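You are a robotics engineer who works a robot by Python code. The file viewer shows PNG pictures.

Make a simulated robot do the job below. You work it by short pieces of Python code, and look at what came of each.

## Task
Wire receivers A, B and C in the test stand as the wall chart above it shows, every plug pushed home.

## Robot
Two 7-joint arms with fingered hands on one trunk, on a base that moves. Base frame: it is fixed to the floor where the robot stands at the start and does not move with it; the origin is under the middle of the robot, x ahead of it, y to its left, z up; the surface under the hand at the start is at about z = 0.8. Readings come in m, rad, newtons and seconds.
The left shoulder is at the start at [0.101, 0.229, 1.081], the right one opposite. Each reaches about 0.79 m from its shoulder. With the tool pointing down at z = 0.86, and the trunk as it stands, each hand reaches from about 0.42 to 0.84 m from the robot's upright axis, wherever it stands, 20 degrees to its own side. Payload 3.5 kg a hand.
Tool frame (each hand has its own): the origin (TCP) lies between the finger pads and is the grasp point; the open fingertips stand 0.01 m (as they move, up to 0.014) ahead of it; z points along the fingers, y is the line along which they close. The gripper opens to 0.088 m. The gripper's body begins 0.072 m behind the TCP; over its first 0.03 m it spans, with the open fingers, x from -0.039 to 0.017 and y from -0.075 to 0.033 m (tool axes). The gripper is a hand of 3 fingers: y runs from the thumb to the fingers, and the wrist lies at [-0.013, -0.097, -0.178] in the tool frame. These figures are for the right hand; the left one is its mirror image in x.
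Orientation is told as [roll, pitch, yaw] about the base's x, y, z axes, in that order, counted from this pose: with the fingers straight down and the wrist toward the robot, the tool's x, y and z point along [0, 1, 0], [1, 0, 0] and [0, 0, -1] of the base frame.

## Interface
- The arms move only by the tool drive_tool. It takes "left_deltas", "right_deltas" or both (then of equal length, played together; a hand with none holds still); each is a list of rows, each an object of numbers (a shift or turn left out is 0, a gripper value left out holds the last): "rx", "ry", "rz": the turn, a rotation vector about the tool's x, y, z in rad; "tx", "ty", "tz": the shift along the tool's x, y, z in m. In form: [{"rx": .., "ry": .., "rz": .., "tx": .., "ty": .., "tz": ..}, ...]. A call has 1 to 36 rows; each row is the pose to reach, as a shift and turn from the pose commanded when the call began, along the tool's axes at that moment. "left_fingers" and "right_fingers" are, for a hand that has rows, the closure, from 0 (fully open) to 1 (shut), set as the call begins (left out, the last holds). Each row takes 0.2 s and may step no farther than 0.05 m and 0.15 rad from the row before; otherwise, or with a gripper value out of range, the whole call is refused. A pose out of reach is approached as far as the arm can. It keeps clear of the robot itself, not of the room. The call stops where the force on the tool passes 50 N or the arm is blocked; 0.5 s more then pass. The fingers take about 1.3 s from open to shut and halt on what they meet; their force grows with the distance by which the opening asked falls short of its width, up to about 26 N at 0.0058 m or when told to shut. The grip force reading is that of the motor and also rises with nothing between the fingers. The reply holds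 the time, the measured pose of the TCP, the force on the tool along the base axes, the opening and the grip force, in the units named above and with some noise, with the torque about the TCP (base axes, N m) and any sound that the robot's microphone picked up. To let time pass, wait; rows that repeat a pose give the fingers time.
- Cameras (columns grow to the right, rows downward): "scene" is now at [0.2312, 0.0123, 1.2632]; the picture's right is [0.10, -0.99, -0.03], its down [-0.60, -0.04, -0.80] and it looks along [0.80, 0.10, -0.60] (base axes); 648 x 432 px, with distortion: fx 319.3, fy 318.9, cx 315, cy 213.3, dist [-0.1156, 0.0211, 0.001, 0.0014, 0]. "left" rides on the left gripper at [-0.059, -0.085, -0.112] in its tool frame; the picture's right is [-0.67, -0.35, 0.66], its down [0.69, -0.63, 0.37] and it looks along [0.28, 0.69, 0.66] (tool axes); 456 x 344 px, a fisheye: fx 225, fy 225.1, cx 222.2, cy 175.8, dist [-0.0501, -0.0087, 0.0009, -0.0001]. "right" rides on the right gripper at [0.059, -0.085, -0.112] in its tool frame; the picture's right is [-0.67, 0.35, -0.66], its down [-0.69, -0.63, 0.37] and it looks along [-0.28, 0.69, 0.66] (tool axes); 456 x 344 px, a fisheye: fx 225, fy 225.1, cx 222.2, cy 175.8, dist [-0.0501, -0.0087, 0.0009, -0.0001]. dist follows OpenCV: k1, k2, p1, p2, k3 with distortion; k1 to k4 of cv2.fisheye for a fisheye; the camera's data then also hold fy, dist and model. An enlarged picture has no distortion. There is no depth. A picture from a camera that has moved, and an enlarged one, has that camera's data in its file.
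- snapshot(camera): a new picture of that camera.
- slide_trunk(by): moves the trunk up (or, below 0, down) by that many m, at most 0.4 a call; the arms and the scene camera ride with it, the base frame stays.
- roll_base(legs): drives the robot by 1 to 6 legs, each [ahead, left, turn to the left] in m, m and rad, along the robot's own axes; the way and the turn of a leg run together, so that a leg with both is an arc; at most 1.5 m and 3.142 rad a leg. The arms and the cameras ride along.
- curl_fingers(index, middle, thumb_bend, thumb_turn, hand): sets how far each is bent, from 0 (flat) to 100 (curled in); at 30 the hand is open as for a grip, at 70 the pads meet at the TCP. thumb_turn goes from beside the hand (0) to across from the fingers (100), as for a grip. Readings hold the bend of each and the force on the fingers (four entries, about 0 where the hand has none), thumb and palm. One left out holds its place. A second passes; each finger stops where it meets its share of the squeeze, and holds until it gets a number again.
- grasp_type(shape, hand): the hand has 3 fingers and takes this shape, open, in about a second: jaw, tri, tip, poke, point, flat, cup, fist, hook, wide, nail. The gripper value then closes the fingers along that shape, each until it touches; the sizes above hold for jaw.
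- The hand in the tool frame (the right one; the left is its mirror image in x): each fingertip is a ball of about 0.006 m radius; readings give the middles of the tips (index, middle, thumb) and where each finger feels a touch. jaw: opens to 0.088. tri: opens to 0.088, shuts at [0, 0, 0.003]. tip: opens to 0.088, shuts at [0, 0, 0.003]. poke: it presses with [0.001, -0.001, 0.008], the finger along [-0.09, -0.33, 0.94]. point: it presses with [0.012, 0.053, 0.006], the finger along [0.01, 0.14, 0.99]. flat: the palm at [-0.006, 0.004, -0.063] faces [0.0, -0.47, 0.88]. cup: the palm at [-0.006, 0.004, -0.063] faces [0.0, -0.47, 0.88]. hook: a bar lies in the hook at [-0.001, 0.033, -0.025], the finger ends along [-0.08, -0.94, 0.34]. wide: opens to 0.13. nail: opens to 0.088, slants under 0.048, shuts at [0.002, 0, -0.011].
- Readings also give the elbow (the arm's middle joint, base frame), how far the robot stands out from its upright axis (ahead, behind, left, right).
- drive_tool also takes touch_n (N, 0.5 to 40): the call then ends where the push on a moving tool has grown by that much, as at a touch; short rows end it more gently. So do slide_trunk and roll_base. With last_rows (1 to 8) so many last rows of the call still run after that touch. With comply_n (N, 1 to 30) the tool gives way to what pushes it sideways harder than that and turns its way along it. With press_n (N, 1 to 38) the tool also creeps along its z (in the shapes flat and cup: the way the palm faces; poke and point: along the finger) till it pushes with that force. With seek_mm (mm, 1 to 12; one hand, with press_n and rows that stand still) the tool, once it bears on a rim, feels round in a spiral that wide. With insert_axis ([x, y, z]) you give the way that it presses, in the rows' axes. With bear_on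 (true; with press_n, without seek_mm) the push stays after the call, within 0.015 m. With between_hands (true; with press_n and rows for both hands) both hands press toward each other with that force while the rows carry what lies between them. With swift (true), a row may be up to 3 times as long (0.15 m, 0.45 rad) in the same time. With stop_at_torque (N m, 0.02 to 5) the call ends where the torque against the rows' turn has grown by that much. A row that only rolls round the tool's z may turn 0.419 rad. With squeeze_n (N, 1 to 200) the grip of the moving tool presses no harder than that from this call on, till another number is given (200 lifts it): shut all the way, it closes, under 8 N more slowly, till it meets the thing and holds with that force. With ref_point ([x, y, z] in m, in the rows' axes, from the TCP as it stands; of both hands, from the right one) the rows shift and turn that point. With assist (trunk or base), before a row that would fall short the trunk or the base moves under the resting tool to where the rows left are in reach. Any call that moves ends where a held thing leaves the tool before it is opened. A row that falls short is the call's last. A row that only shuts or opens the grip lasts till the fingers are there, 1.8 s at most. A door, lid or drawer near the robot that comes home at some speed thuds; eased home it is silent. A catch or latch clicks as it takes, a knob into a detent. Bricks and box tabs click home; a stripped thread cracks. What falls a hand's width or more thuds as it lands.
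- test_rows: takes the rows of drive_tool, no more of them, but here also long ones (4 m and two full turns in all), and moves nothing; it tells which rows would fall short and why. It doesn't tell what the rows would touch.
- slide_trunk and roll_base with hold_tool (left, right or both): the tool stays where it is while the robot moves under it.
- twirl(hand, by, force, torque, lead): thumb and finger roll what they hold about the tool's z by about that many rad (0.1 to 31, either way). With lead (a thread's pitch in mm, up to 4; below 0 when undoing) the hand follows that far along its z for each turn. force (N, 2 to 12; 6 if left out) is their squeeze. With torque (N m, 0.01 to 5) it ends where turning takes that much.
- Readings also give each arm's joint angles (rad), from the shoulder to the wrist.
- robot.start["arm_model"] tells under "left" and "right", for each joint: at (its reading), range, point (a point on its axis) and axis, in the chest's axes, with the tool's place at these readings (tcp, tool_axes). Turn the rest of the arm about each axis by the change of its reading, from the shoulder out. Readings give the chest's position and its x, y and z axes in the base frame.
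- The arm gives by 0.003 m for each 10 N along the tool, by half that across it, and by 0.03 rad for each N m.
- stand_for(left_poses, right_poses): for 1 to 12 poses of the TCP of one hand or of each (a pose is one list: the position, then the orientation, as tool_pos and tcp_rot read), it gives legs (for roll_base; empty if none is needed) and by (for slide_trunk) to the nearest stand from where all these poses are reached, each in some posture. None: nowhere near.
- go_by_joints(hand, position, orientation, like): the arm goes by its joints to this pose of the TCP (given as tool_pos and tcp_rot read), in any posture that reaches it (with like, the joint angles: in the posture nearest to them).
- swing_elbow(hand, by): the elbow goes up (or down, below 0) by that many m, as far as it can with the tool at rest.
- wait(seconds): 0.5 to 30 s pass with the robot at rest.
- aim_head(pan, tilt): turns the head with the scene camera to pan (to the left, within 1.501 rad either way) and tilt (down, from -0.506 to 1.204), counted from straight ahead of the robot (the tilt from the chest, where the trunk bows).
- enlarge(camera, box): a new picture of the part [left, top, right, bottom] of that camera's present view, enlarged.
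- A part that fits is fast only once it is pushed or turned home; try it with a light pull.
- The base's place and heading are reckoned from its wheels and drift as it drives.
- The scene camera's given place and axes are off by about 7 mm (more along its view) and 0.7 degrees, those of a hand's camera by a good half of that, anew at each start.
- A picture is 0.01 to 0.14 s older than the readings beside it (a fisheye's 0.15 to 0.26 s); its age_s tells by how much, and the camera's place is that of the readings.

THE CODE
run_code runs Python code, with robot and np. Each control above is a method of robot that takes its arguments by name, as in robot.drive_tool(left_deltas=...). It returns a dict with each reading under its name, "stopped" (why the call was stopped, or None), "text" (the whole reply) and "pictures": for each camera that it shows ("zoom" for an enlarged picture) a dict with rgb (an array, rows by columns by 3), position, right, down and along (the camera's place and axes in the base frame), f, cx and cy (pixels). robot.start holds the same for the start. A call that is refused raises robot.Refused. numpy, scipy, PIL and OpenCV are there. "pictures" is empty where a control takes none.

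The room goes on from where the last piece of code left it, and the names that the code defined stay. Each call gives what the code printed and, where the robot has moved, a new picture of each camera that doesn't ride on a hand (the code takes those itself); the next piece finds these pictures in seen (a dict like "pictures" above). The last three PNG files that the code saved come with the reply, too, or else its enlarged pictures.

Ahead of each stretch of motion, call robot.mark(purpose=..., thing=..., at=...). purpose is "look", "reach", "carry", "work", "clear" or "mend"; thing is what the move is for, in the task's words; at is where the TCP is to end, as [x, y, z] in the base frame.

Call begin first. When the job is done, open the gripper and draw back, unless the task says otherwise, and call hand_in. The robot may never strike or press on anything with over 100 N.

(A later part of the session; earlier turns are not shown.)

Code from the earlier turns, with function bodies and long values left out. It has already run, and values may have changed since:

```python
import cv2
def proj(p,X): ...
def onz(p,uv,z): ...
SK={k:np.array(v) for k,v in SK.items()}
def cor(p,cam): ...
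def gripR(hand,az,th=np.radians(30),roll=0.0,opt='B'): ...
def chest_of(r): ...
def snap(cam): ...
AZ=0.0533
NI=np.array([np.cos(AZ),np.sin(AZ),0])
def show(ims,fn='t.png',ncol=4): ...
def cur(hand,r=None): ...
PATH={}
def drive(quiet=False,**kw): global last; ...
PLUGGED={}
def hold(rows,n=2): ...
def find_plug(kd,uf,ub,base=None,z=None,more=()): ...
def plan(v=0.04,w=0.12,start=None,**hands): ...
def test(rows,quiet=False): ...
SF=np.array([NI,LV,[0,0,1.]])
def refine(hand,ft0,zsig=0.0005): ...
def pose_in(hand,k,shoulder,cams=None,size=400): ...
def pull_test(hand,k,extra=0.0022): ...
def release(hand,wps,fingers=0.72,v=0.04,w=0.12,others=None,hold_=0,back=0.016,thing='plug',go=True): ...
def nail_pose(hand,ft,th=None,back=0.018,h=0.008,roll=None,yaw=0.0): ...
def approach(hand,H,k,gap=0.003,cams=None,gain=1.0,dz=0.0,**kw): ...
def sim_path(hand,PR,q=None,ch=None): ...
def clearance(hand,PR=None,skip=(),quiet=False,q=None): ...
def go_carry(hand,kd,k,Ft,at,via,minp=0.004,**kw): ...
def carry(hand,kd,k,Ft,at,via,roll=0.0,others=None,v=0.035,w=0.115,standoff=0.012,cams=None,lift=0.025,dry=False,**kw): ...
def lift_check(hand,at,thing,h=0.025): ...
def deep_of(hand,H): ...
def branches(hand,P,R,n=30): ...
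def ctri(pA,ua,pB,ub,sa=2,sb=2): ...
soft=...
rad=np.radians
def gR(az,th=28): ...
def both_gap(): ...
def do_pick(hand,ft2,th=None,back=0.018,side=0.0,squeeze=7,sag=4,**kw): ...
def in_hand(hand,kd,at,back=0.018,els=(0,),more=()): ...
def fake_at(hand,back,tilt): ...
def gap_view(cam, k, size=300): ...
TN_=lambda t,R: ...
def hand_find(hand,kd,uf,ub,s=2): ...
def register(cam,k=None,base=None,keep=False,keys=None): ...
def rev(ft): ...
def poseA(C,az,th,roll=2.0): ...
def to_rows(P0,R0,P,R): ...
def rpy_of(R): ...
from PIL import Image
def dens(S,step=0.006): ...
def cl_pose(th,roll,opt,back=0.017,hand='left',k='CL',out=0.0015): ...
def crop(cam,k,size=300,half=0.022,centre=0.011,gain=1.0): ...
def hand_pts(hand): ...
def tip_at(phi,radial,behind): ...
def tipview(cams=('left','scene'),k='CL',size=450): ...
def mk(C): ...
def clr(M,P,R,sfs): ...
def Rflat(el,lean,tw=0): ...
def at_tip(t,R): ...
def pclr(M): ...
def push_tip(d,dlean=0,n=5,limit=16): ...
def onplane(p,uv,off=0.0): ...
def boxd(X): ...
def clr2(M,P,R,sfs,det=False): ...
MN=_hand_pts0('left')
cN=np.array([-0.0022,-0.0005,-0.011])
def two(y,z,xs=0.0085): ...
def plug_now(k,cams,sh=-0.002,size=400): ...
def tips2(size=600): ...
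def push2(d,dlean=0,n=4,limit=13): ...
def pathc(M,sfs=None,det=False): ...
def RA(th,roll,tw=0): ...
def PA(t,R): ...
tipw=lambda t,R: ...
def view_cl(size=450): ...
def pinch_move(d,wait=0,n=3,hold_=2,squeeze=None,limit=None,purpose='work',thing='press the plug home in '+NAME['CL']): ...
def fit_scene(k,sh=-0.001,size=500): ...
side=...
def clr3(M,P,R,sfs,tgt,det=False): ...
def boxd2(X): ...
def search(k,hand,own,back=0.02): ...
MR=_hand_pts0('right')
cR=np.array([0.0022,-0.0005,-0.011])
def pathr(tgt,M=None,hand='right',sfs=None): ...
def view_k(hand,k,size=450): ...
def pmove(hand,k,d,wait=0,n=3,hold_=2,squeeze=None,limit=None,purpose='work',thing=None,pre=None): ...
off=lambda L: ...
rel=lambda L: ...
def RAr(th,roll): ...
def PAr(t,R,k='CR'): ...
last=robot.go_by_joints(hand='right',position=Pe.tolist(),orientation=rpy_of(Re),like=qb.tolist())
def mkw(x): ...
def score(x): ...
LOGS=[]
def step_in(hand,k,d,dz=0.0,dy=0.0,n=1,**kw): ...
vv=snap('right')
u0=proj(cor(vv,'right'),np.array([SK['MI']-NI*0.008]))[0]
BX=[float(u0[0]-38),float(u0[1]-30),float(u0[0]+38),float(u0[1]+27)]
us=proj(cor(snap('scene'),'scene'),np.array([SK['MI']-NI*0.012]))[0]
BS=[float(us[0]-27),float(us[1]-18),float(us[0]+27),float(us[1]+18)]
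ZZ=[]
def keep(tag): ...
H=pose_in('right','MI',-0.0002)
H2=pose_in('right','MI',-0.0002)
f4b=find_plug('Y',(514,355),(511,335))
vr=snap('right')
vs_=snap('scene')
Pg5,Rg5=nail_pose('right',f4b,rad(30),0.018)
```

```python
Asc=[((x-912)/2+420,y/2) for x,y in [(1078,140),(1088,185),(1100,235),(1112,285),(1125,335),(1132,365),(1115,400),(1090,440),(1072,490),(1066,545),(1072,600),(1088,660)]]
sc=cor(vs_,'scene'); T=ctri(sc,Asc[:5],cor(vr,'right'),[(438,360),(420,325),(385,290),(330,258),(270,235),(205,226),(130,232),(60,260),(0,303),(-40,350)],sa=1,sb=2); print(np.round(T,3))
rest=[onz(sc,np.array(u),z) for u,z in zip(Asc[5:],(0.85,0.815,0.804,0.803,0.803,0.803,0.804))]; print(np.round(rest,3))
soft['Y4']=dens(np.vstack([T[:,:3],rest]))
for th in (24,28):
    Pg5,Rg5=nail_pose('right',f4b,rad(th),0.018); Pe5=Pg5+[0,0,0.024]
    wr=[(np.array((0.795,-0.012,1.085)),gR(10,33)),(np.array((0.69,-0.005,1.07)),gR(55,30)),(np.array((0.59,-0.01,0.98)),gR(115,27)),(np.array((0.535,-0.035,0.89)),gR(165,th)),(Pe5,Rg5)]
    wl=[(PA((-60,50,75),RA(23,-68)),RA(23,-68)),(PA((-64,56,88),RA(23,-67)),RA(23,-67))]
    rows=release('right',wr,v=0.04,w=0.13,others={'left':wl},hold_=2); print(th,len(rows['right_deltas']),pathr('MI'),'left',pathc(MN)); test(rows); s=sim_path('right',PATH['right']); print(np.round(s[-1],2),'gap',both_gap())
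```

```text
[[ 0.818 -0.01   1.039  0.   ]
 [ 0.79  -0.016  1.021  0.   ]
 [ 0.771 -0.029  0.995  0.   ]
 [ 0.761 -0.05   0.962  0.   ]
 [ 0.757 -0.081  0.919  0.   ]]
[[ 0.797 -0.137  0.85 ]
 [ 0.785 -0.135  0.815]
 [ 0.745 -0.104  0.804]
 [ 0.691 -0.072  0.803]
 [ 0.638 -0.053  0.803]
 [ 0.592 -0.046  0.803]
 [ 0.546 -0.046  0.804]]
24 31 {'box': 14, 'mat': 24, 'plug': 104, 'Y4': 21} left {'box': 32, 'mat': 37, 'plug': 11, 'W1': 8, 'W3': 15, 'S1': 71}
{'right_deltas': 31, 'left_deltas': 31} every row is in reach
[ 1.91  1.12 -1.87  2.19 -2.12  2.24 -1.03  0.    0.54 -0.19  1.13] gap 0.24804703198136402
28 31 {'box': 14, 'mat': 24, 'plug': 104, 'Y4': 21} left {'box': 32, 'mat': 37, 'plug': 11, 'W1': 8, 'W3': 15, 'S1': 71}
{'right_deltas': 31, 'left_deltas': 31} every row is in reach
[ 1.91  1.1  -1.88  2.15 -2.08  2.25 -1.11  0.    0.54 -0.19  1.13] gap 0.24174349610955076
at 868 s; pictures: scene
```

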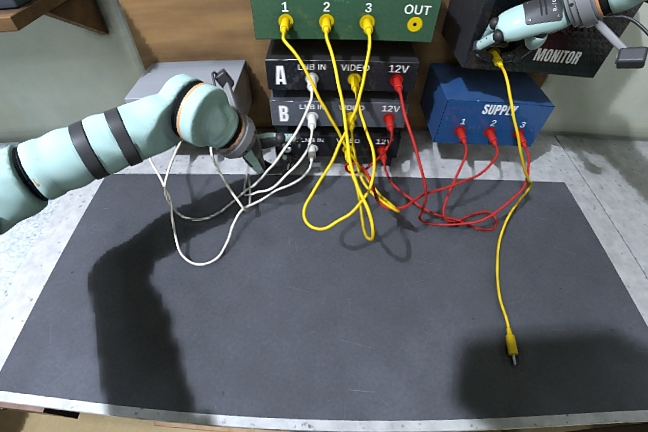

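```python
Pg5,Rg5=nail_pose('right',f4b,rad(29),0.018); Pe5=Pg5+[0,0,0.024]; wr[-1]=(Pe5,Rg5); wr[-2]=(wr[-2][0],gR(165,29))
rows=release('right',wr,v=0.04,w=0.13,others={'left':wl},hold_=2)
if test(rows,quiet=True):
    robot.mark(purpose='reach',thing='yellow plug for SELECTOR OUT',at=Pg5.tolist())
    r=drive(**rows,right_fingers=0.74); ft2,ims=refine('right',f4b,0.0004); ims2=[]
    for k in ('AL','AV','AR','BL','BV','BR','CL','CV','CR'):
        try: ims2.append(side('left',k,size=400,half=0.03 if k[0]=='A' else 0.024,gain=1.4))
        except Exception as e: print(k,e)
    show(ims2,ncol=3); Image.fromarray(np.hstack(ims+[crop('scene','MI',size=320)])).save('a.png')
```

```text
t=874.9 stopped=None
 L P[0.7857, 0.2966, 0.9333] rot[-0.403, 1.171, 1.617] F[0.7, -0.7, 0.6] w=0.0227 g=0.1 q[1.61, 1.02, -1.14, 1.68, -1.92, 1.24, -0.57] el[0.5, 0.62, 1.07]
 R P[0.5239, -0.0463, 0.8218] rot[-0.506, -0.035, -1.598] F[0.9, 0.2, -0.3] w=0.0224 g=0.0 q[1.82, 1.12, -1.79, 2.14, -2.18, 2.36, -1.18] el[0.54, -0.19, 1.12]
 left_mean force: [-0.22, -0.1, -0.09] | right_mean force: [0.21, -0.32, -0.13] | left joints allow a turn about the tool's z of: [1.047, -5.76] | right joints allow a turn about the tool's z of: [3.84, -2.094]
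hand cam: dF [3.2 3.2 2.2] daz -1.6 [57] 0.93
at 875 s; pictures: scene, t.png, a.png
```

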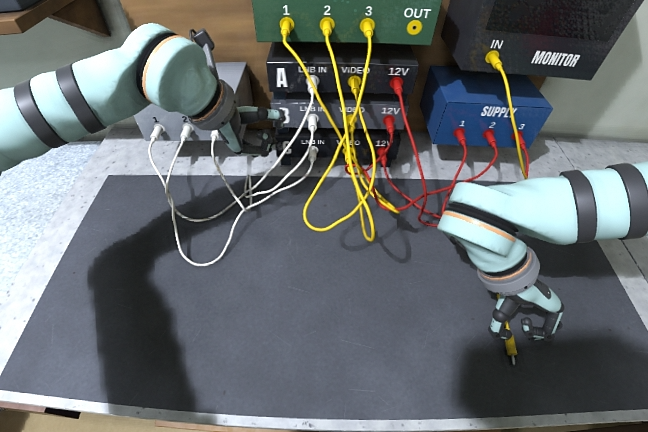

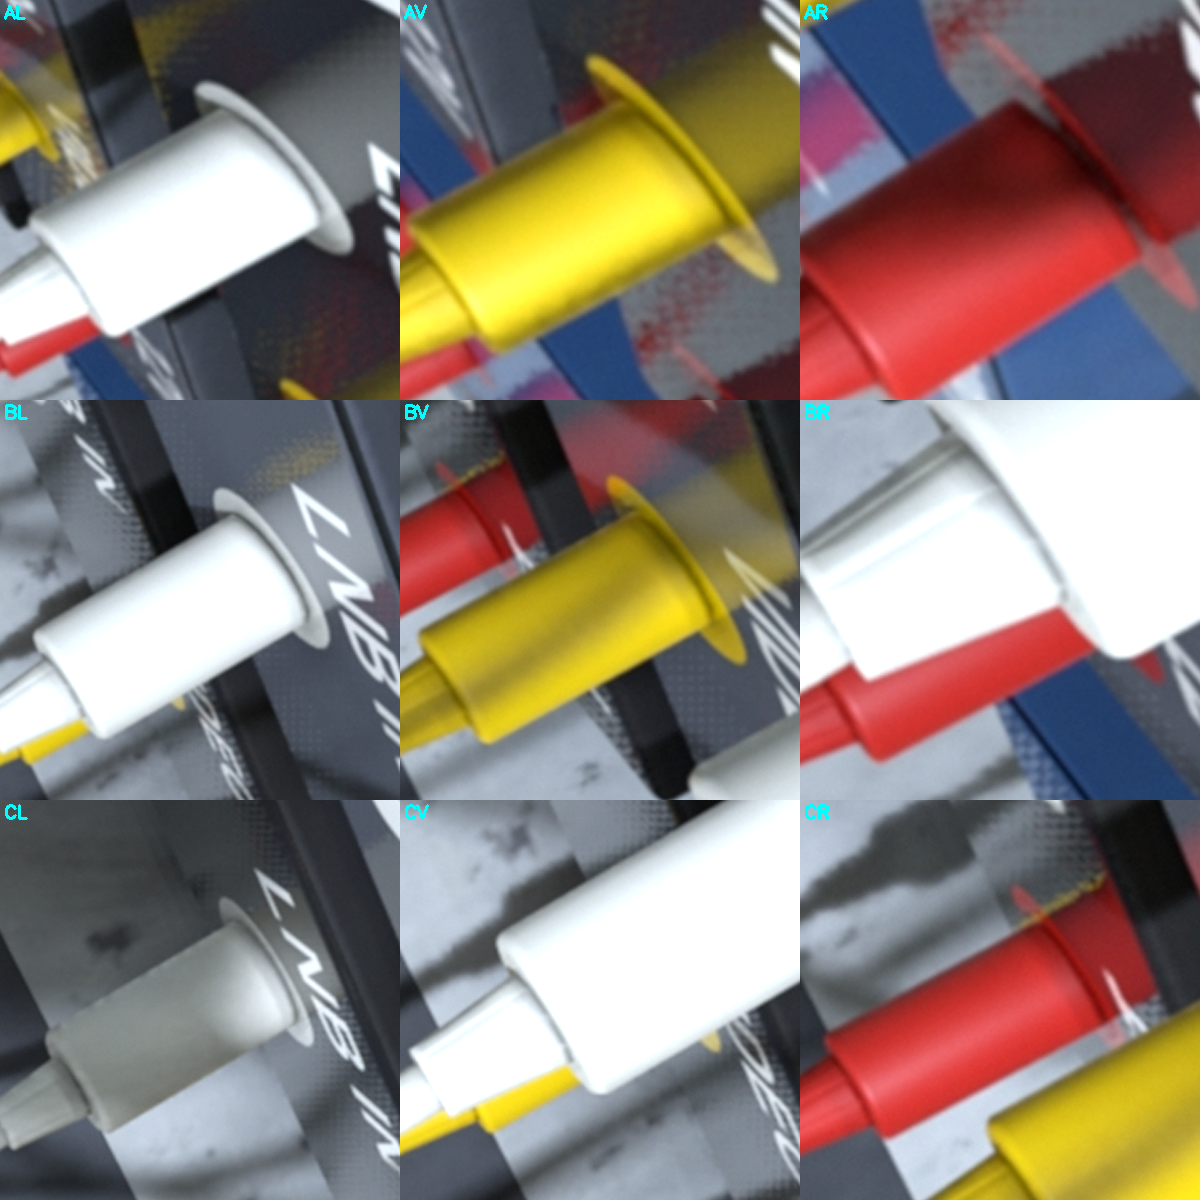

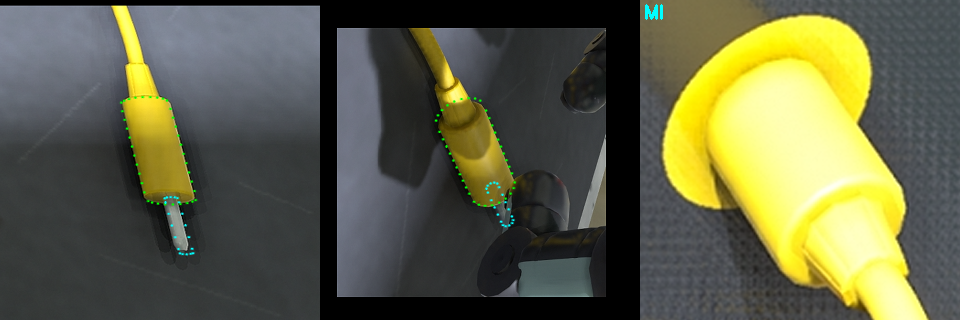

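```python
ims=[side('left','AR',size=600,half=0.036,gain=1.9),crop('scene','AR',size=600,gain=1.1)]
try: gap_view('left','AR')
except Exception as e: print(e)
show(ims); ch=chest_of(last); ql=np.array(last['left_joint angles'])
for hand,M,c_ in (('left',MN,cN),('right',MR,cR)):
    res=[]
    for th in range(24,50,4):
        for roll in range(-30,60,5):
            R=gripR(hand,AZ,rad(th),rad(roll)); P=SK['AR']-NI*0.017-R@c_; c=clr3(M,P,R,soft,'AR')
            res.append((round(min(min(c['box'],c['plug']),min(v for k,v in c.items() if k in soft and k!='AR')+0.003)*1e3,1),th,roll,{k:round(v*1e3) for k,v in c.items() if v<0.03}))
    res.sort(key=lambda t:-t[0]); print(hand); [print('  ',x) for x in res[:6]]
    R=gripR(hand,AZ,rad(res[0][1]),rad(res[0][2])); print(branches(hand,SK['AR']-NI*0.017-R@c_,R))
```

```text
AR left dist 0.27 angle 80 [(np.float64(10.85), 31, 0.81), (np.float64(-0.97), 62, 0.53)] left[] d=[0. 0. 0.] res=-1.0
left
   (np.float64(9.6), 40, 20, {'box': 10, 'plug': 19, 'AR': 17, 'Y1': 8, 'Y3': 15})
   (np.float64(9.6), 40, 25, {'box': 10, 'plug': 22, 'AR': 17, 'Y1': 11, 'Y3': 24})
   (np.float64(9.6), 40, 30, {'box': 10, 'plug': 25, 'AR': 17, 'Y1': 14})
   (np.float64(9.6), 40, 35, {'box': 10, 'plug': 28, 'AR': 17, 'Y1': 18})
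   (np.float64(9.6), 40, 40, {'box': 10, 'AR': 17, 'Y1': 23})
   (np.float64(9.6), 40, 45, {'box': 10, 'AR': 17, 'Y1': 28})
{'+p': (0.19, [1.7, -0.21, 0.12, 0.87, 2.65, 1.81, 1.27], [0.53, 0.29, 1.01]), '-p': (0.71, [2.09, 0.31, -1.46, 0.88, 1.89, -1.14, -0.51], [0.55, 0.38, 1.14]), '+n': (0.64, [1.97, 0.27, -1.16, 0.88, -2.22, 1.32, 1.93], [0.56, 0.38, 1.11])}
right
   (np.float64(9.6), 40, -10, {'box': 10, 'plug': 10, 'AR': 19, 'Y1': 12})
   (np.float64(9.6), 40, -5, {'box': 10, 'plug': 13, 'AR': 19, 'Y1': 15})
   (np.float64(9.6), 40, 0, {'box': 10, 'plug': 16, 'AR': 19, 'Y1': 19})
   (np.float64(9.6), 40, 5, {'box': 10, 'plug': 18, 'AR': 19, 'Y1': 22})
   (np.float64(9.6), 40, 10, {'box': 10, 'plug': 20, 'AR': 19, 'Y1': 25})
   (np.float64(9.6), 40, 15, {'box': 10, 'plug': 22, 'AR': 19, 'Y1': 28, 'Y4': 28})
{'-p': (1.05, [1.4, 0.67, -0.45, 1.46, 1.61, -1.66, -0.57], [0.57, -0.12, 0.99]), '+n': (0.93, [2.04, 1.03, -1.63, 1.49, -1.51, 0.79, 1.94], [0.55, -0.16, 1.16]), '+p': (0.17, [1.53, -0.23, 0.77, 1.47, 2.12, 2.39, 0.33], [0.53, 0.11, 0.96])}
at 875 s; pictures: t.png
```

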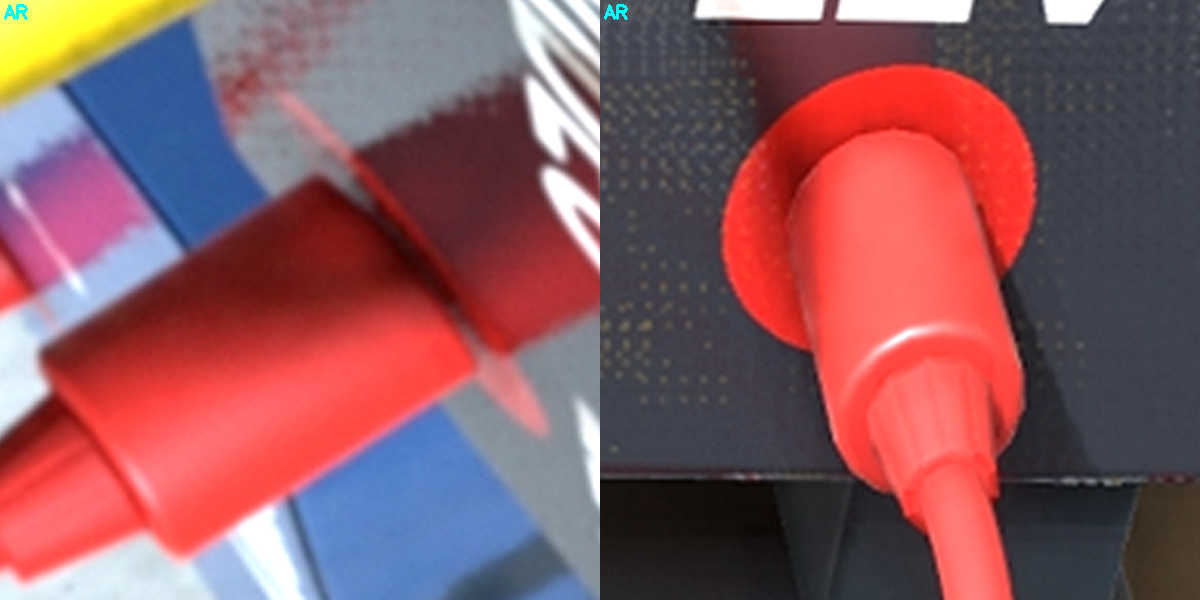

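```python
Hc=plug_now('AR',['scene'],sh=-0.001); ax=SF@(Hc['F']-Hc['a']*0.018-SK['AR'])*1e3; print('axis at pinch',np.round(ax,1))
Rg=gripR('right',AZ,rad(36),rad(3)); Pg=PAr((-19.5,0.0,-0.9),Rg,'AR')
wr=[(np.array((0.54,-0.035,0.895)),gR(160,29)),(np.array((0.60,0.0,0.995)),gR(105,30)),(np.array((0.69,0.06,1.06)),gR(45,33)),(np.array((0.785,0.115,1.045)),gripR('right',AZ+rad(4),rad(36),rad(3))),(Pg-Rg[:,2]*0.022,Rg),(Pg,Rg)]
wl=[(PA((-72,72,130),RA(23,-66)),RA(23,-66)),(PA((-70,78,185),RA(22,-66)),RA(22,-66))]
rows=hold(plan(v=0.04,w=0.13,right=wr,left=wl),2); print(len(rows['right_deltas']),pathr('AR'),'left',pathr('none',hand='left')); test(rows); s=sim_path('right',PATH['right']); print(np.round(s[-1],2),'gap',both_gap()); clearance('right',skip=('AR',))
P,R=wl[-1]; print('left cam',np.round(SF@(P+R@np.array([-0.059,-0.085,-0.112])-SK['S1'])*1e3))
```

```text
shoulder [-0.97  0.6  -0.07] tip [ 8.53  0.58 -0.42] yaw,pitch [-0.1 -2.1] [42] 0.9 sd [0.61 0.12 0.28] [0.4 0.7]
axis at pinch [-19.    0.6   0.6]
30 {'box': 12, 'mat': 37, 'plug': 17, 'AR': 13, 'Y1': 13, 'Y4': 37} left {'box': 56, 'mat': 101, 'plug': 34, 'S1': 29, 'W1': 23}
{'right_deltas': 30, 'left_deltas': 30} every row is in reach
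[ 1.89  1.08 -1.47  1.47 -1.31  0.73  1.85  0.    0.54 -0.18  1.13] gap 0.1415568828828356
right clear {'table': (0.041, 0, 8), 'panel': (0.012, 27, 8), 'plug': (0.02, 25, (1, 'S3'))} ik err 0.0 q end [ 1.89  1.08 -1.47  1.47 -1.31  0.73  1.85]
left cam [-55. 114.  84.]
at 875 s; pictures: scene, 8155_zoom.png, 8156_zoom.png, 8157_zoom.png
```

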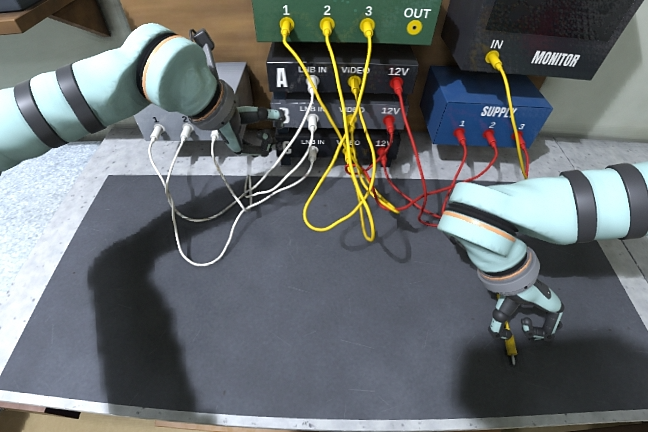

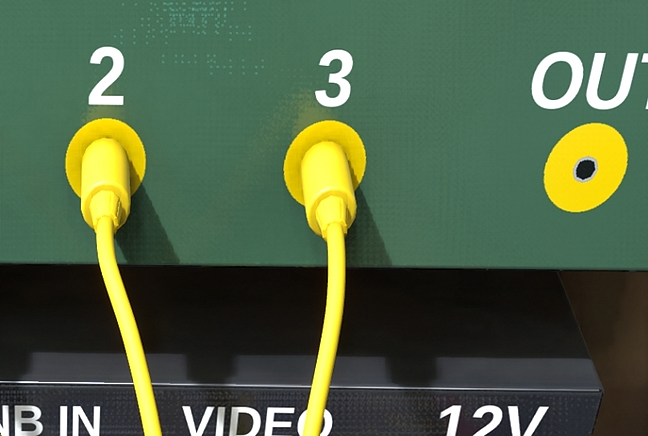

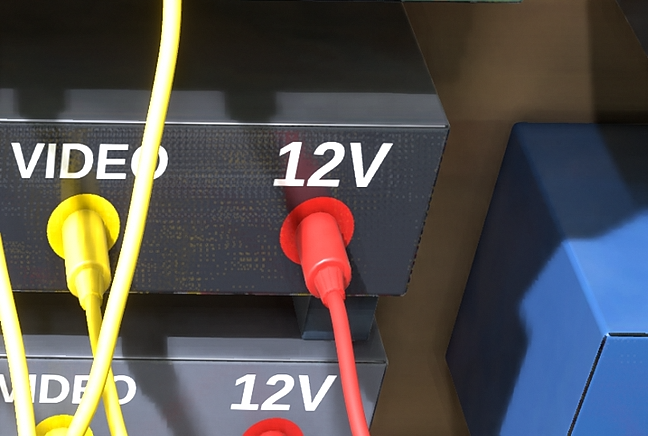

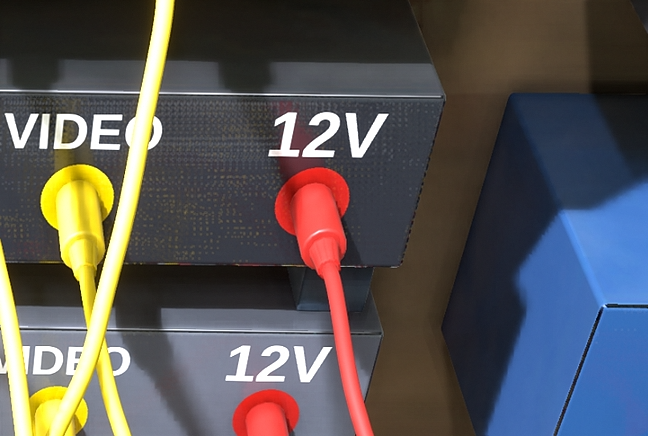

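```python
TH_='red plug in receiver A 12V, press it home again'
robot.mark(purpose='mend',thing=TH_,at=Pg.tolist())
r=drive(**rows,right_fingers=0.79); ims=view_k('right','AR'); CAMSEL=['right','scene']; H=pose_in('right','AR',-0.001); print(deep_of('right',H))
ims2=[]
for k in ('S1','S2','S3'):
    try: ims2.append(side('left',k,size=450,half=0.03,gain=1.1))
    except Exception as e: print(k,e)
show(ims+H['ims'],ncol=2); Image.fromarray(np.hstack(ims2)).save('a.png')
```

```text
t=881.0 stopped=None
 L P[0.7782, 0.3196, 1.0287] rot[-0.381, 1.152, 1.632] F[-0.3, -0.2, -1.1] w=0.0227 g=0.2 q[1.79, 1.11, -1.1, 1.64, -1.8, 1.46, -0.72] el[0.49, 0.62, 1.12]
 R P[0.846, 0.1252, 0.9834] rot[-0.627, -0.055, 1.623] F[-0.1, 0.4, 0.1] w=0.0185 g=0.0 q[1.8, 1.08, -1.29, 1.48, -1.47, 0.84, 1.88] el[0.55, -0.18, 1.11]
 left_mean force: [0.21, 0.24, -0.05] | right_mean force: [0.74, 0.11, -0.83] | left joints allow a turn about the tool's z of: [1.396, -5.585] | right joints allow a turn about the tool's z of: [0.175, -4.538]
tips rel socket [[-18.3, 15.1, 2.2], [-19.2, -15.6, 0.8]] [0.1, 0.0, 0.0, 0.0, 0.0, 0.0] None
shoulder [-1.67  0.05  0.62] tip [ 7.82 -0.12  0.24] yaw,pitch [-1.1 -2.3] [43, 43] 0.92 sd [0.16 0.05 0.07] [0.2 0.2]
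  pinch 17.1 behind shoulder; depth angles None
-0.2
at 881 s; pictures: scene, t.png, a.png
```

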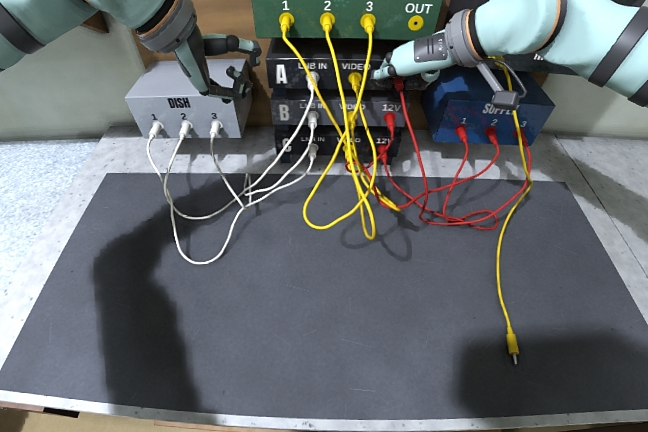

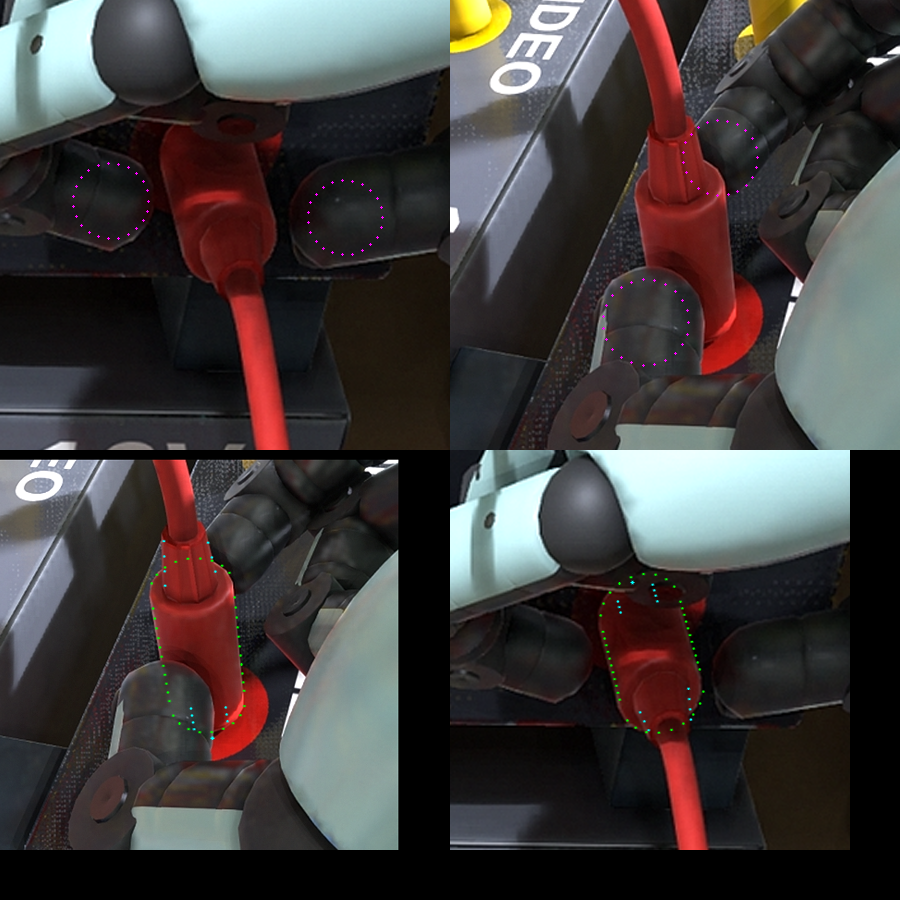

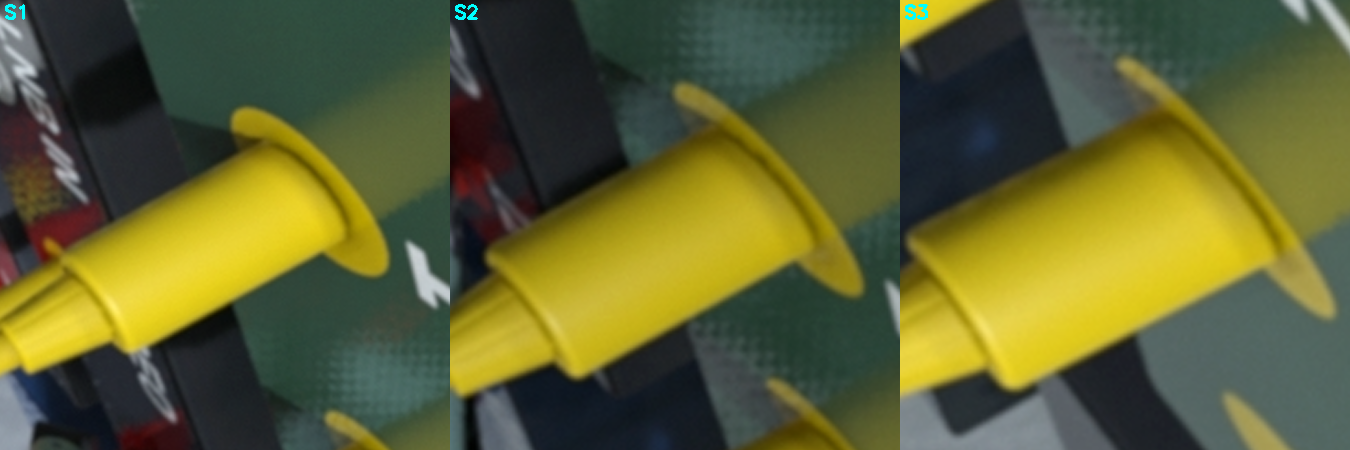

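```python
pmove('right','AR',(0.2,0,0),pre=(0,0.4,-0.3),wait=5,n=1,hold_=1,squeeze=9,purpose='mend',thing=TH_)
H=pose_in('right','AR',-0.0015); print(deep_of('right',H),last['right_fingertips'],last['right_touch']); show(H['ims'],ncol=2)
```

```text
None F [-1.   1.   0.1] heard None pinch [-18.9  -0.6  -1.6] [-0.0, -10.0] [8.6, 0.1, 0.2, 0.0, 7.4, 0.0]
shoulder [-1.12 -0.29  0.8 ] tip [ 8.38 -0.08  0.66] yaw,pitch [ 1.3 -0.9] [29, 26] 0.95 sd [0.15 0.1  0.1 ] [0.3 0.3]
  pinch 17.8 behind shoulder; depth angles [-0.0, -10.0]
2.6 [[0.0022, 0.0084, -0.0102], [-0.0068, -0.0036, -0.0493], [0.0025, -0.011, -0.0119]] [[0.0023, 0.0041, -0.0103], None, [0.0025, -0.0067, -0.0128]]
at 883 s; pictures: scene, t.png
```

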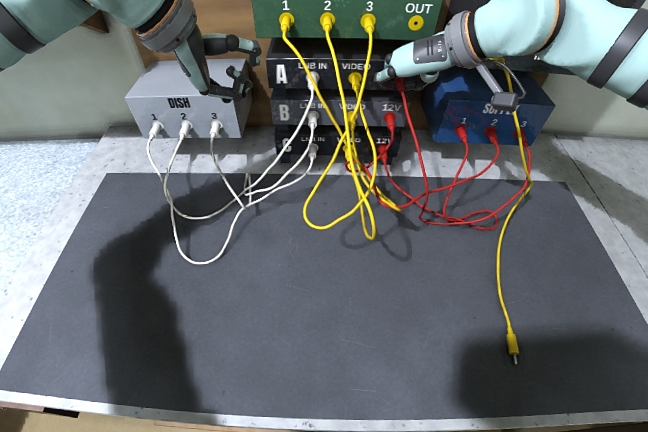

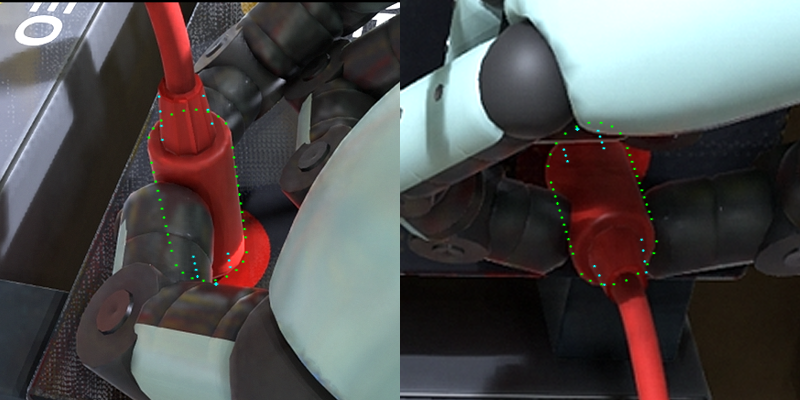

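```python
pmove('right','AR',(8.2,0.5,0.0),wait=0,n=6,squeeze=18)
H=pose_in('right','AR',-0.0002); show(H['ims']+[side('left','AR',size=400,half=0.03,gain=1.6)],ncol=3)
```

```text
None F [-13.2   1.3  -0.2] heard None pinch [-15.7   0.8  -3.1] [-14.0, -10.0] [19.2, 0.0, 0.1, 0.1, 17.2, 0.0]
shoulder [-0.22  0.89  0.34] tip [ 9.26  0.82 -0.3 ] yaw,pitch [-0.4 -3.9] [26, 40] 0.97 sd [0.14 0.07 0.1 ] [0.2 0.3]
  pinch 15.2 behind shoulder; depth angles [-16.0, -11.0]
at 885 s; pictures: scene, t.png
```

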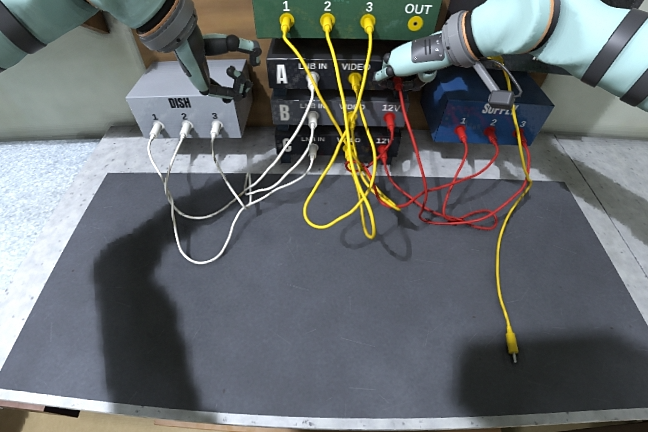

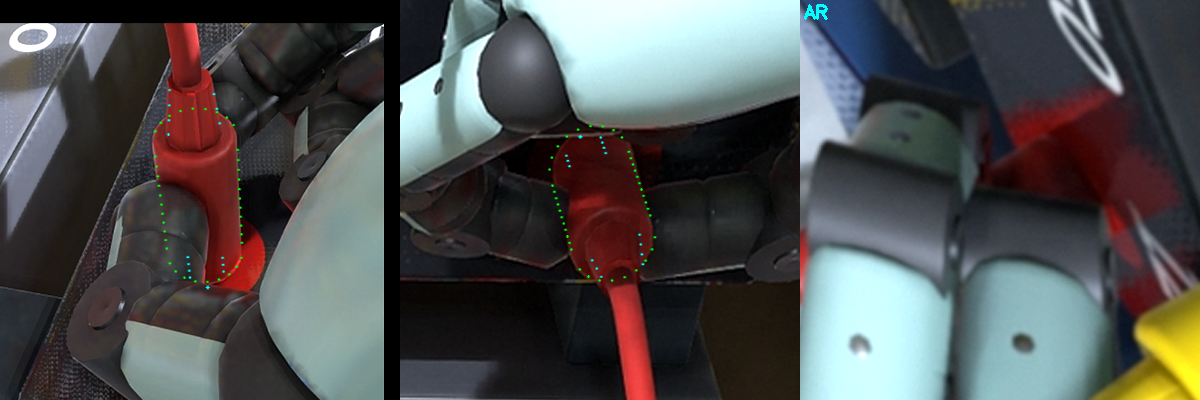

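```python
pull_test('right','AR',extra=0.0016)
Pg5,Rg5=nail_pose('right',ft2,rad(29),0.018); Pg5[2]=nail_pose('right',f4b,rad(29),0.018)[0][2]; Pe5=Pg5+[0,0,0.022]
wr=[(np.array((0.785,0.113,1.048)),gripR('right',AZ+rad(5),rad(36),rad(3))),(np.array((0.69,0.06,1.06)),gR(45,33)),(np.array((0.60,0.0,0.995)),gR(105,30)),(np.array((0.542,-0.033,0.895)),gR(160,29)),(Pe5,Rg5)]
rows=release('right',wr,v=0.04,w=0.135,hold_=2); print(len(rows['right_deltas']),pathr('AR'))
if test(rows):
    robot.mark(purpose='reach',thing='yellow plug for SELECTOR OUT',at=Pg5.tolist())
    r=drive(**rows,right_fingers=0.75); ft2,ims=refine('right',dict(ft2,F=np.r_[ft2['F'][:2],f4b['F'][2]],im=f4b['im']),0.0003); show(ims[1:]+[side('left',k,size=400,half=0.026,gain=1.5) for k in ('AR','AV')],ncol=3)
```

```text
pull: pre 3.3 cmd 6.5 moved [-2.  -0.2 -0.1] F [ 0.5 -1.1  1.1] [13.7, 0.0, 0.0, 0.1, 15.5, 0.1] None
31 {'box': 20, 'mat': 22, 'plug': 21, 'AR': 12, 'Y1': 16, 'Y4': 24}
{'right_deltas': 31} every row is in reach
t=893.5 stopped=None
 L P[0.7788, 0.3187, 1.0302] rot[-0.38, 1.15, 1.632] F[0.4, 0.4, 0.0] w=0.0227 g=0.0 q[1.78, 1.11, -1.1, 1.63, -1.8, 1.45, -0.72] el[0.49, 0.62, 1.12]
 R P[0.5266, -0.043, 0.8216] rot[-0.503, -0.035, -1.625] F[0.0, 0.2, -0.7] w=0.0230 g=0.0 q[1.82, 1.12, -1.79, 2.12, -2.16, 2.35, -1.17] el[0.53, -0.19, 1.11]
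 left_mean force: [0.38, -0.46, -0.04] | right_mean force: [-0.11, -0.04, -0.41] | right joints allow a turn about the tool's z of: [3.84, -2.094]
hand cam: dF [-3.9 -1.4  0.7] daz -0.3 [54] 0.54
at 894 s; pictures: scene, t.png
```

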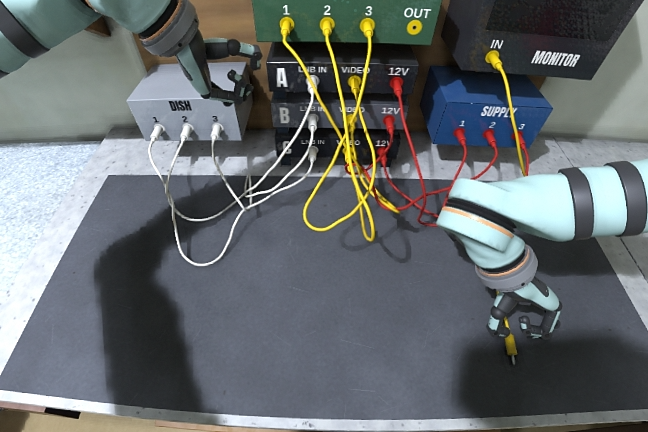

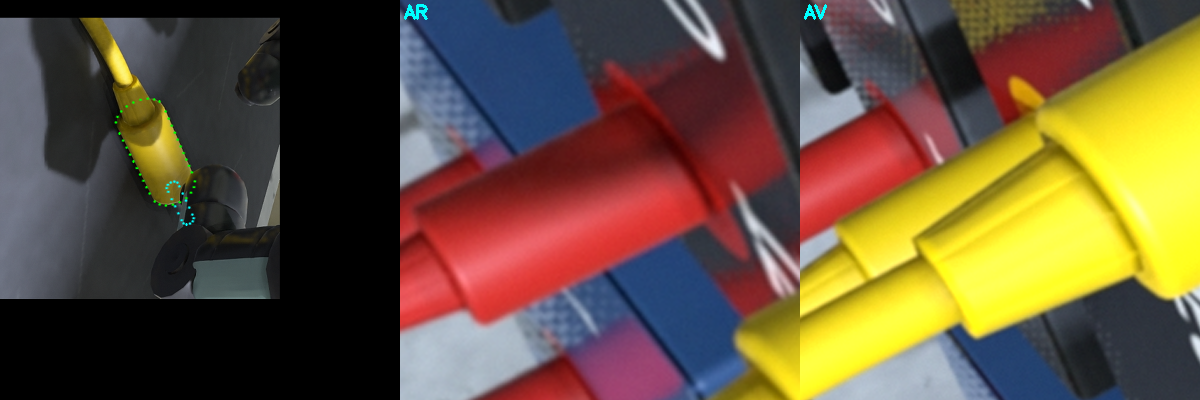

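```python
ft3=dict(ft2,F=np.array([0.5122,-0.0428,f4b['F'][2]]))
robot.mark(purpose='reach',thing='yellow plug for SELECTOR OUT',at=nail_pose('right',ft3,rad(29),0.0185)[0].tolist())
FtR,atR,ims=do_pick('right',ft3,th=rad(29),back=0.0185,squeeze=8,sag=6)
if FtR is not None:
    lift_check('right',atR,'yellow plug for SELECTOR OUT')
    Hh=in_hand('right','Y',atR,0.0185,els=(0,8),more=('scene',)); ims+=Hh['ims']
show(ims,ncol=2)
```

```text
down touch z err -0.5 [0.0, 0.1, 0.1, 0.0, 2.0, 0.0] [None, None, [0.0055, -0.0134, -0.0066]]
plug: back 18.7 left 1.0 daz 0.5 [58] 0.95 ez -0.5
shut None [0.3 0.  0.3] [[0.0033, 0.0075, -0.0099], [-0.0066, -0.0032, -0.0465], [0.001, -0.013, -0.0122]] [6.7, 0.1, 0.0, 0.1, 5.0, 0.0] [[0.0028, 0.0041, -0.0081], None, [0.0014, -0.0073, -0.0102]] centre z 0.8073
pinch 19.7 mm behind the shoulder, tilt 24
None [[0.0033, 0.0075, -0.0099], [-0.0067, -0.0028, -0.0468], [0.001, -0.013, -0.0122]] [3.5, 0.1, 0.0, 0.0, 3.4, 0.0] [[0.0027, 0.0046, -0.0099], None, [0.0031, -0.0081, -0.0101]] [-5.0, 29.0]
in hand: back 18.8 deep -2.2 az,el [175.7   1.7] tilt 28 [35, 68] 0.92 [-5.0, 30.0] [3.5, 0.1, 0.0, 0.0, 3.4, 0.0]
at 899 s; pictures: scene, t.png
```

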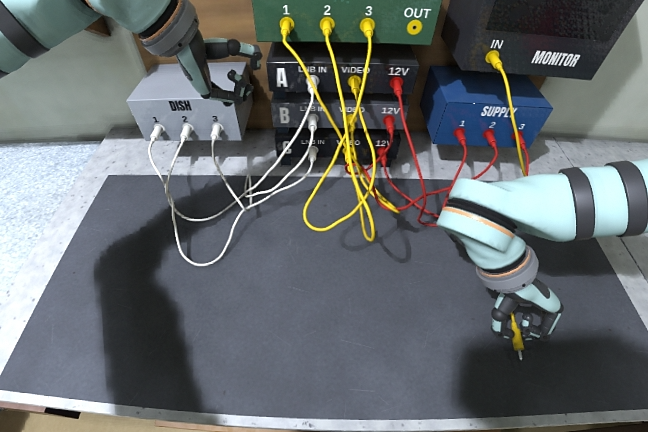

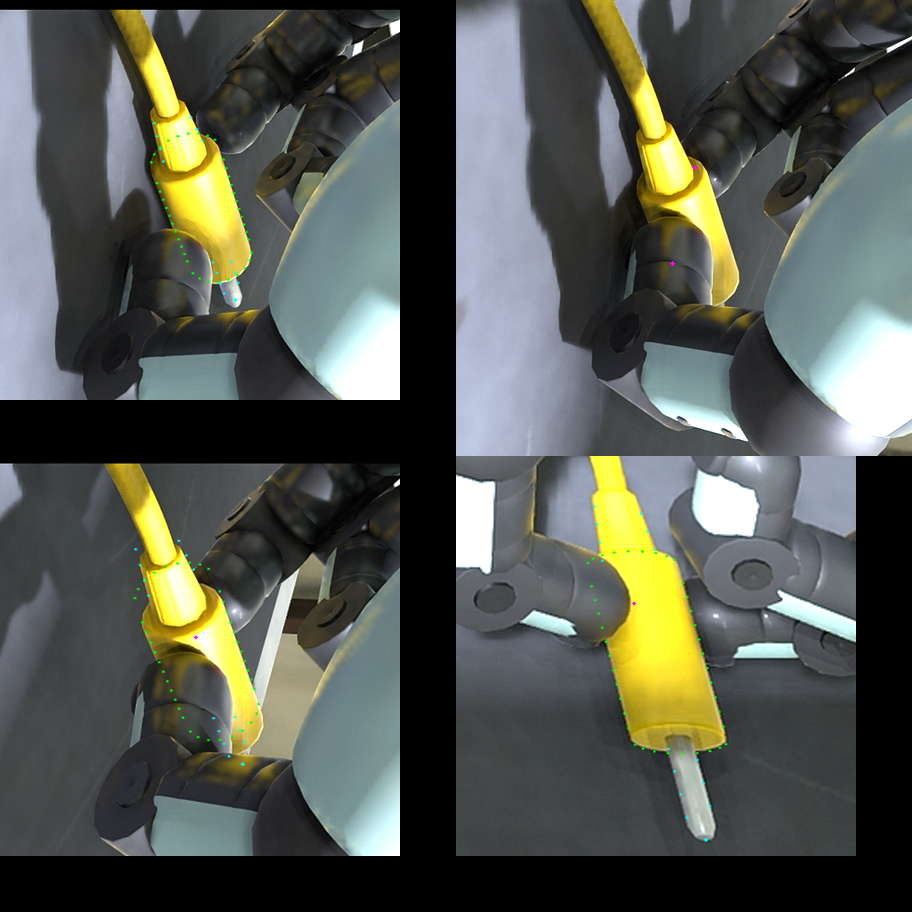

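```python
FtR,atR=fake_at('right',0.0188,20)
via=[(np.array((0.542,-0.033,0.89)),gR(158,29)),(np.array((0.60,0.0,0.99)),gR(103,28)),(np.array((0.68,0.055,1.06)),gR(46,25)),(np.array((0.755,0.098,1.07)),gR(10,22))]
Rl=RA(24,-64); kw=dict(lift=0,v=0.024,w=0.115,others={'left':[(np.array((0.755,0.42,1.035)),Rl),(np.array((0.745,0.545,1.02)),Rl)]})
carry('right','Y','SO',FtR,atR,via,dry=True,**kw); c=clearance('right'); print(pathr('SO'),len(PATH['right'][0]),'left',pathr('none',hand='left')); clearance('left'); print(np.round(sim_path('right',PATH['right'])[::6],2))
```

```text
{'right_deltas': 33, 'left_deltas': 33} every row is in reach
right clear {'table': (0.036, 0, 8), 'panel': (0.032, 30, 3), 'plug': (0.02, 30, (7, 'S3'))} ik err 0.0 q end [ 2.06  1.01 -1.41  1.2  -1.29  1.32  1.7 ]
{'box': 32, 'mat': 32, 'plug': 19, 'Y1': 20, 'Y4': 33} 31 left {'box': 62, 'mat': 188, 'plug': 37, 'S1': 32}
left clear {'table': (0.193, 30, 7), 'panel': (0.035, 0, 6), 'plug': (0.038, 0, (8, 'S1'))} ik err 0.0 q end [ 1.55  1.58 -1.05  1.57 -1.56  1.5  -1.29]
[[ 1.84  1.13 -1.79  2.11 -2.11  2.36 -1.16  0.    0.54 -0.2   1.12]
 [ 1.98  1.27 -1.68  1.87 -1.76  2.5  -0.97  0.    0.51 -0.22  1.16]
 [ 1.93  1.35 -1.48  1.69 -1.39  2.32 -0.3   0.    0.49 -0.24  1.15]
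 [ 1.94  1.37 -1.34  1.62 -1.1   1.87  0.55  0.    0.49 -0.24  1.16]
 [ 2.01  1.31 -1.33  1.62 -1.15  1.38  1.42  0.    0.5  -0.22  1.17]
 [ 2.06  1.01 -1.41  1.2  -1.29  1.32  1.7   0.    0.55 -0.15  1.17]]
at 899 s; pictures: scene
```

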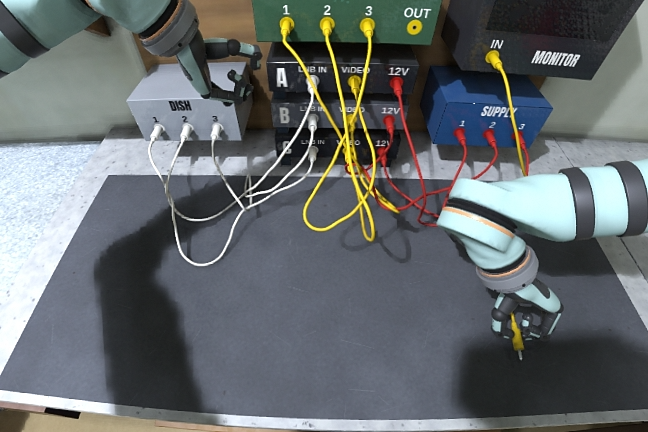

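```python
CAMSEL=['right','scene']; H=go_carry('right','Y','SO',FtR,atR,via,**kw)
Image.fromarray(np.hstack([side('left',k,size=420,half=0.024,gain=1.1) for k in ('D1','D2','D3')])).save('a.png')
```

```text
{'right_deltas': 33, 'left_deltas': 33} every row is in reach
right clear {'table': (0.036, 0, 8), 'panel': (0.032, 30, 3), 'plug': (0.02, 30, (7, 'S3'))} ik err 0.0 q end [ 2.06  1.01 -1.41  1.2  -1.29  1.32  1.7 ]
left clear {'table': (0.193, 30, 7), 'panel': (0.035, 0, 6), 'plug': (0.038, 0, (8, 'S1'))} ik err 0.0 q end [ 1.55  1.58 -1.05  1.57 -1.56  1.5  -1.29]
t=906.7 stopped=None
 L P[0.7444, 0.5462, 1.0197] rot[-0.412, 1.119, 1.625] F[0.5, 0.4, 0.4] w=0.0227 g=0.0 q[1.56, 1.58, -1.04, 1.58, -1.56, 1.5, -1.29] el[0.38, 0.71, 1.13]
 R P[0.8192, 0.117, 1.067] rot[-0.346, 0.0, 1.625] F[0.0, 0.2, -1.2] w=0.0058 g=3.5 q[1.97, 1.0, -1.23, 1.21, -1.45, 1.42, 1.72] el[0.55, -0.15, 1.16]
 left_mean force: [0.0, -0.03, 0.17] | right_mean force: [0.13, -0.23, -0.18] | right_touch: [[0.0023, 0.0022, -0.0089], -, [0.0032, -0.0078, -0.0099]] | left joints allow a turn about the tool's z of: [5.061, -6.283] | right joints allow a turn about the tool's z of: [0.698, -0.698]
[[0.0031, 0.0073, -0.0103], [-0.0067, -0.0028, -0.0468], [0.0025, -0.0123, -0.0103]] [3.8, 0.0, 0.0, 0.1, 3.8, 0.0]
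shoulder [-26.89   0.49  -0.01] tip [-13.23   0.19   1.04] yaw,pitch [-1.3  4.4] [38, 29] 0.94 sd [0.12 0.05 0.05] [0.2 0.2]
  back 17.1 depth angles [13.0, 7.0]
at 907 s; pictures: scene, t.png, a.png
```

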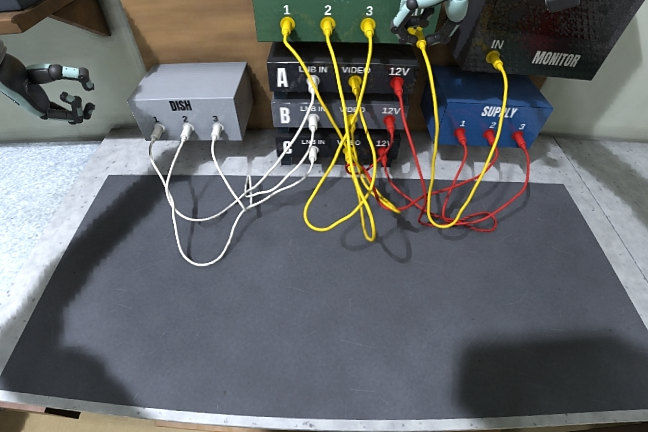

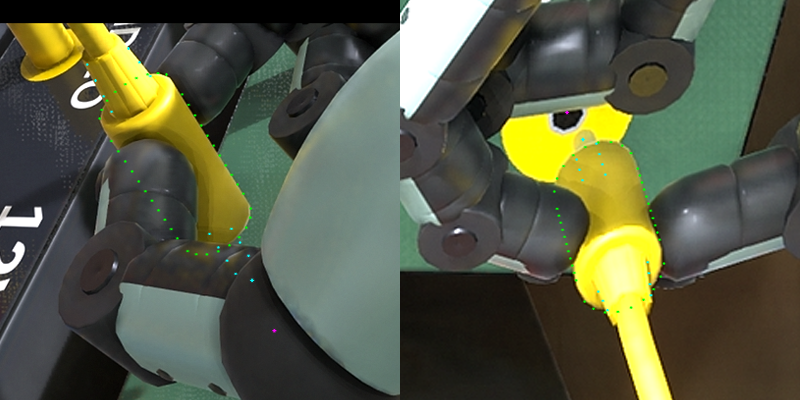

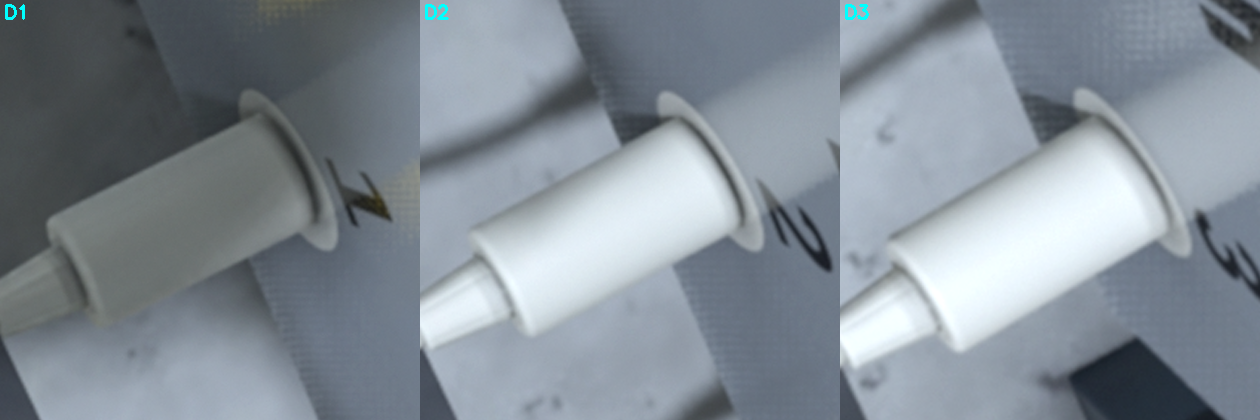

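```python
H=approach('right',H,'SO',gap=0.003,gain=0.5); show(H['ims'])
```

```text
approach err [-1.3 -1.  -0.7] None [ 1.98  0.95 -1.24  1.1  -1.44  1.48  1.64] [3.8, 0.1, 0.1, 0.0, 3.8, 0.0]
shoulder [-17.36  -0.27  -1.25] tip [-3.69 -0.57 -0.4 ] yaw,pitch [-1.2  3.5] [38, 27] 0.97 sd [0.13 0.05 0.05] [0.2 0.2]
  back 17.7 depth angles [5.0, 13.0]
at 908 s; pictures: scene, t.png
```

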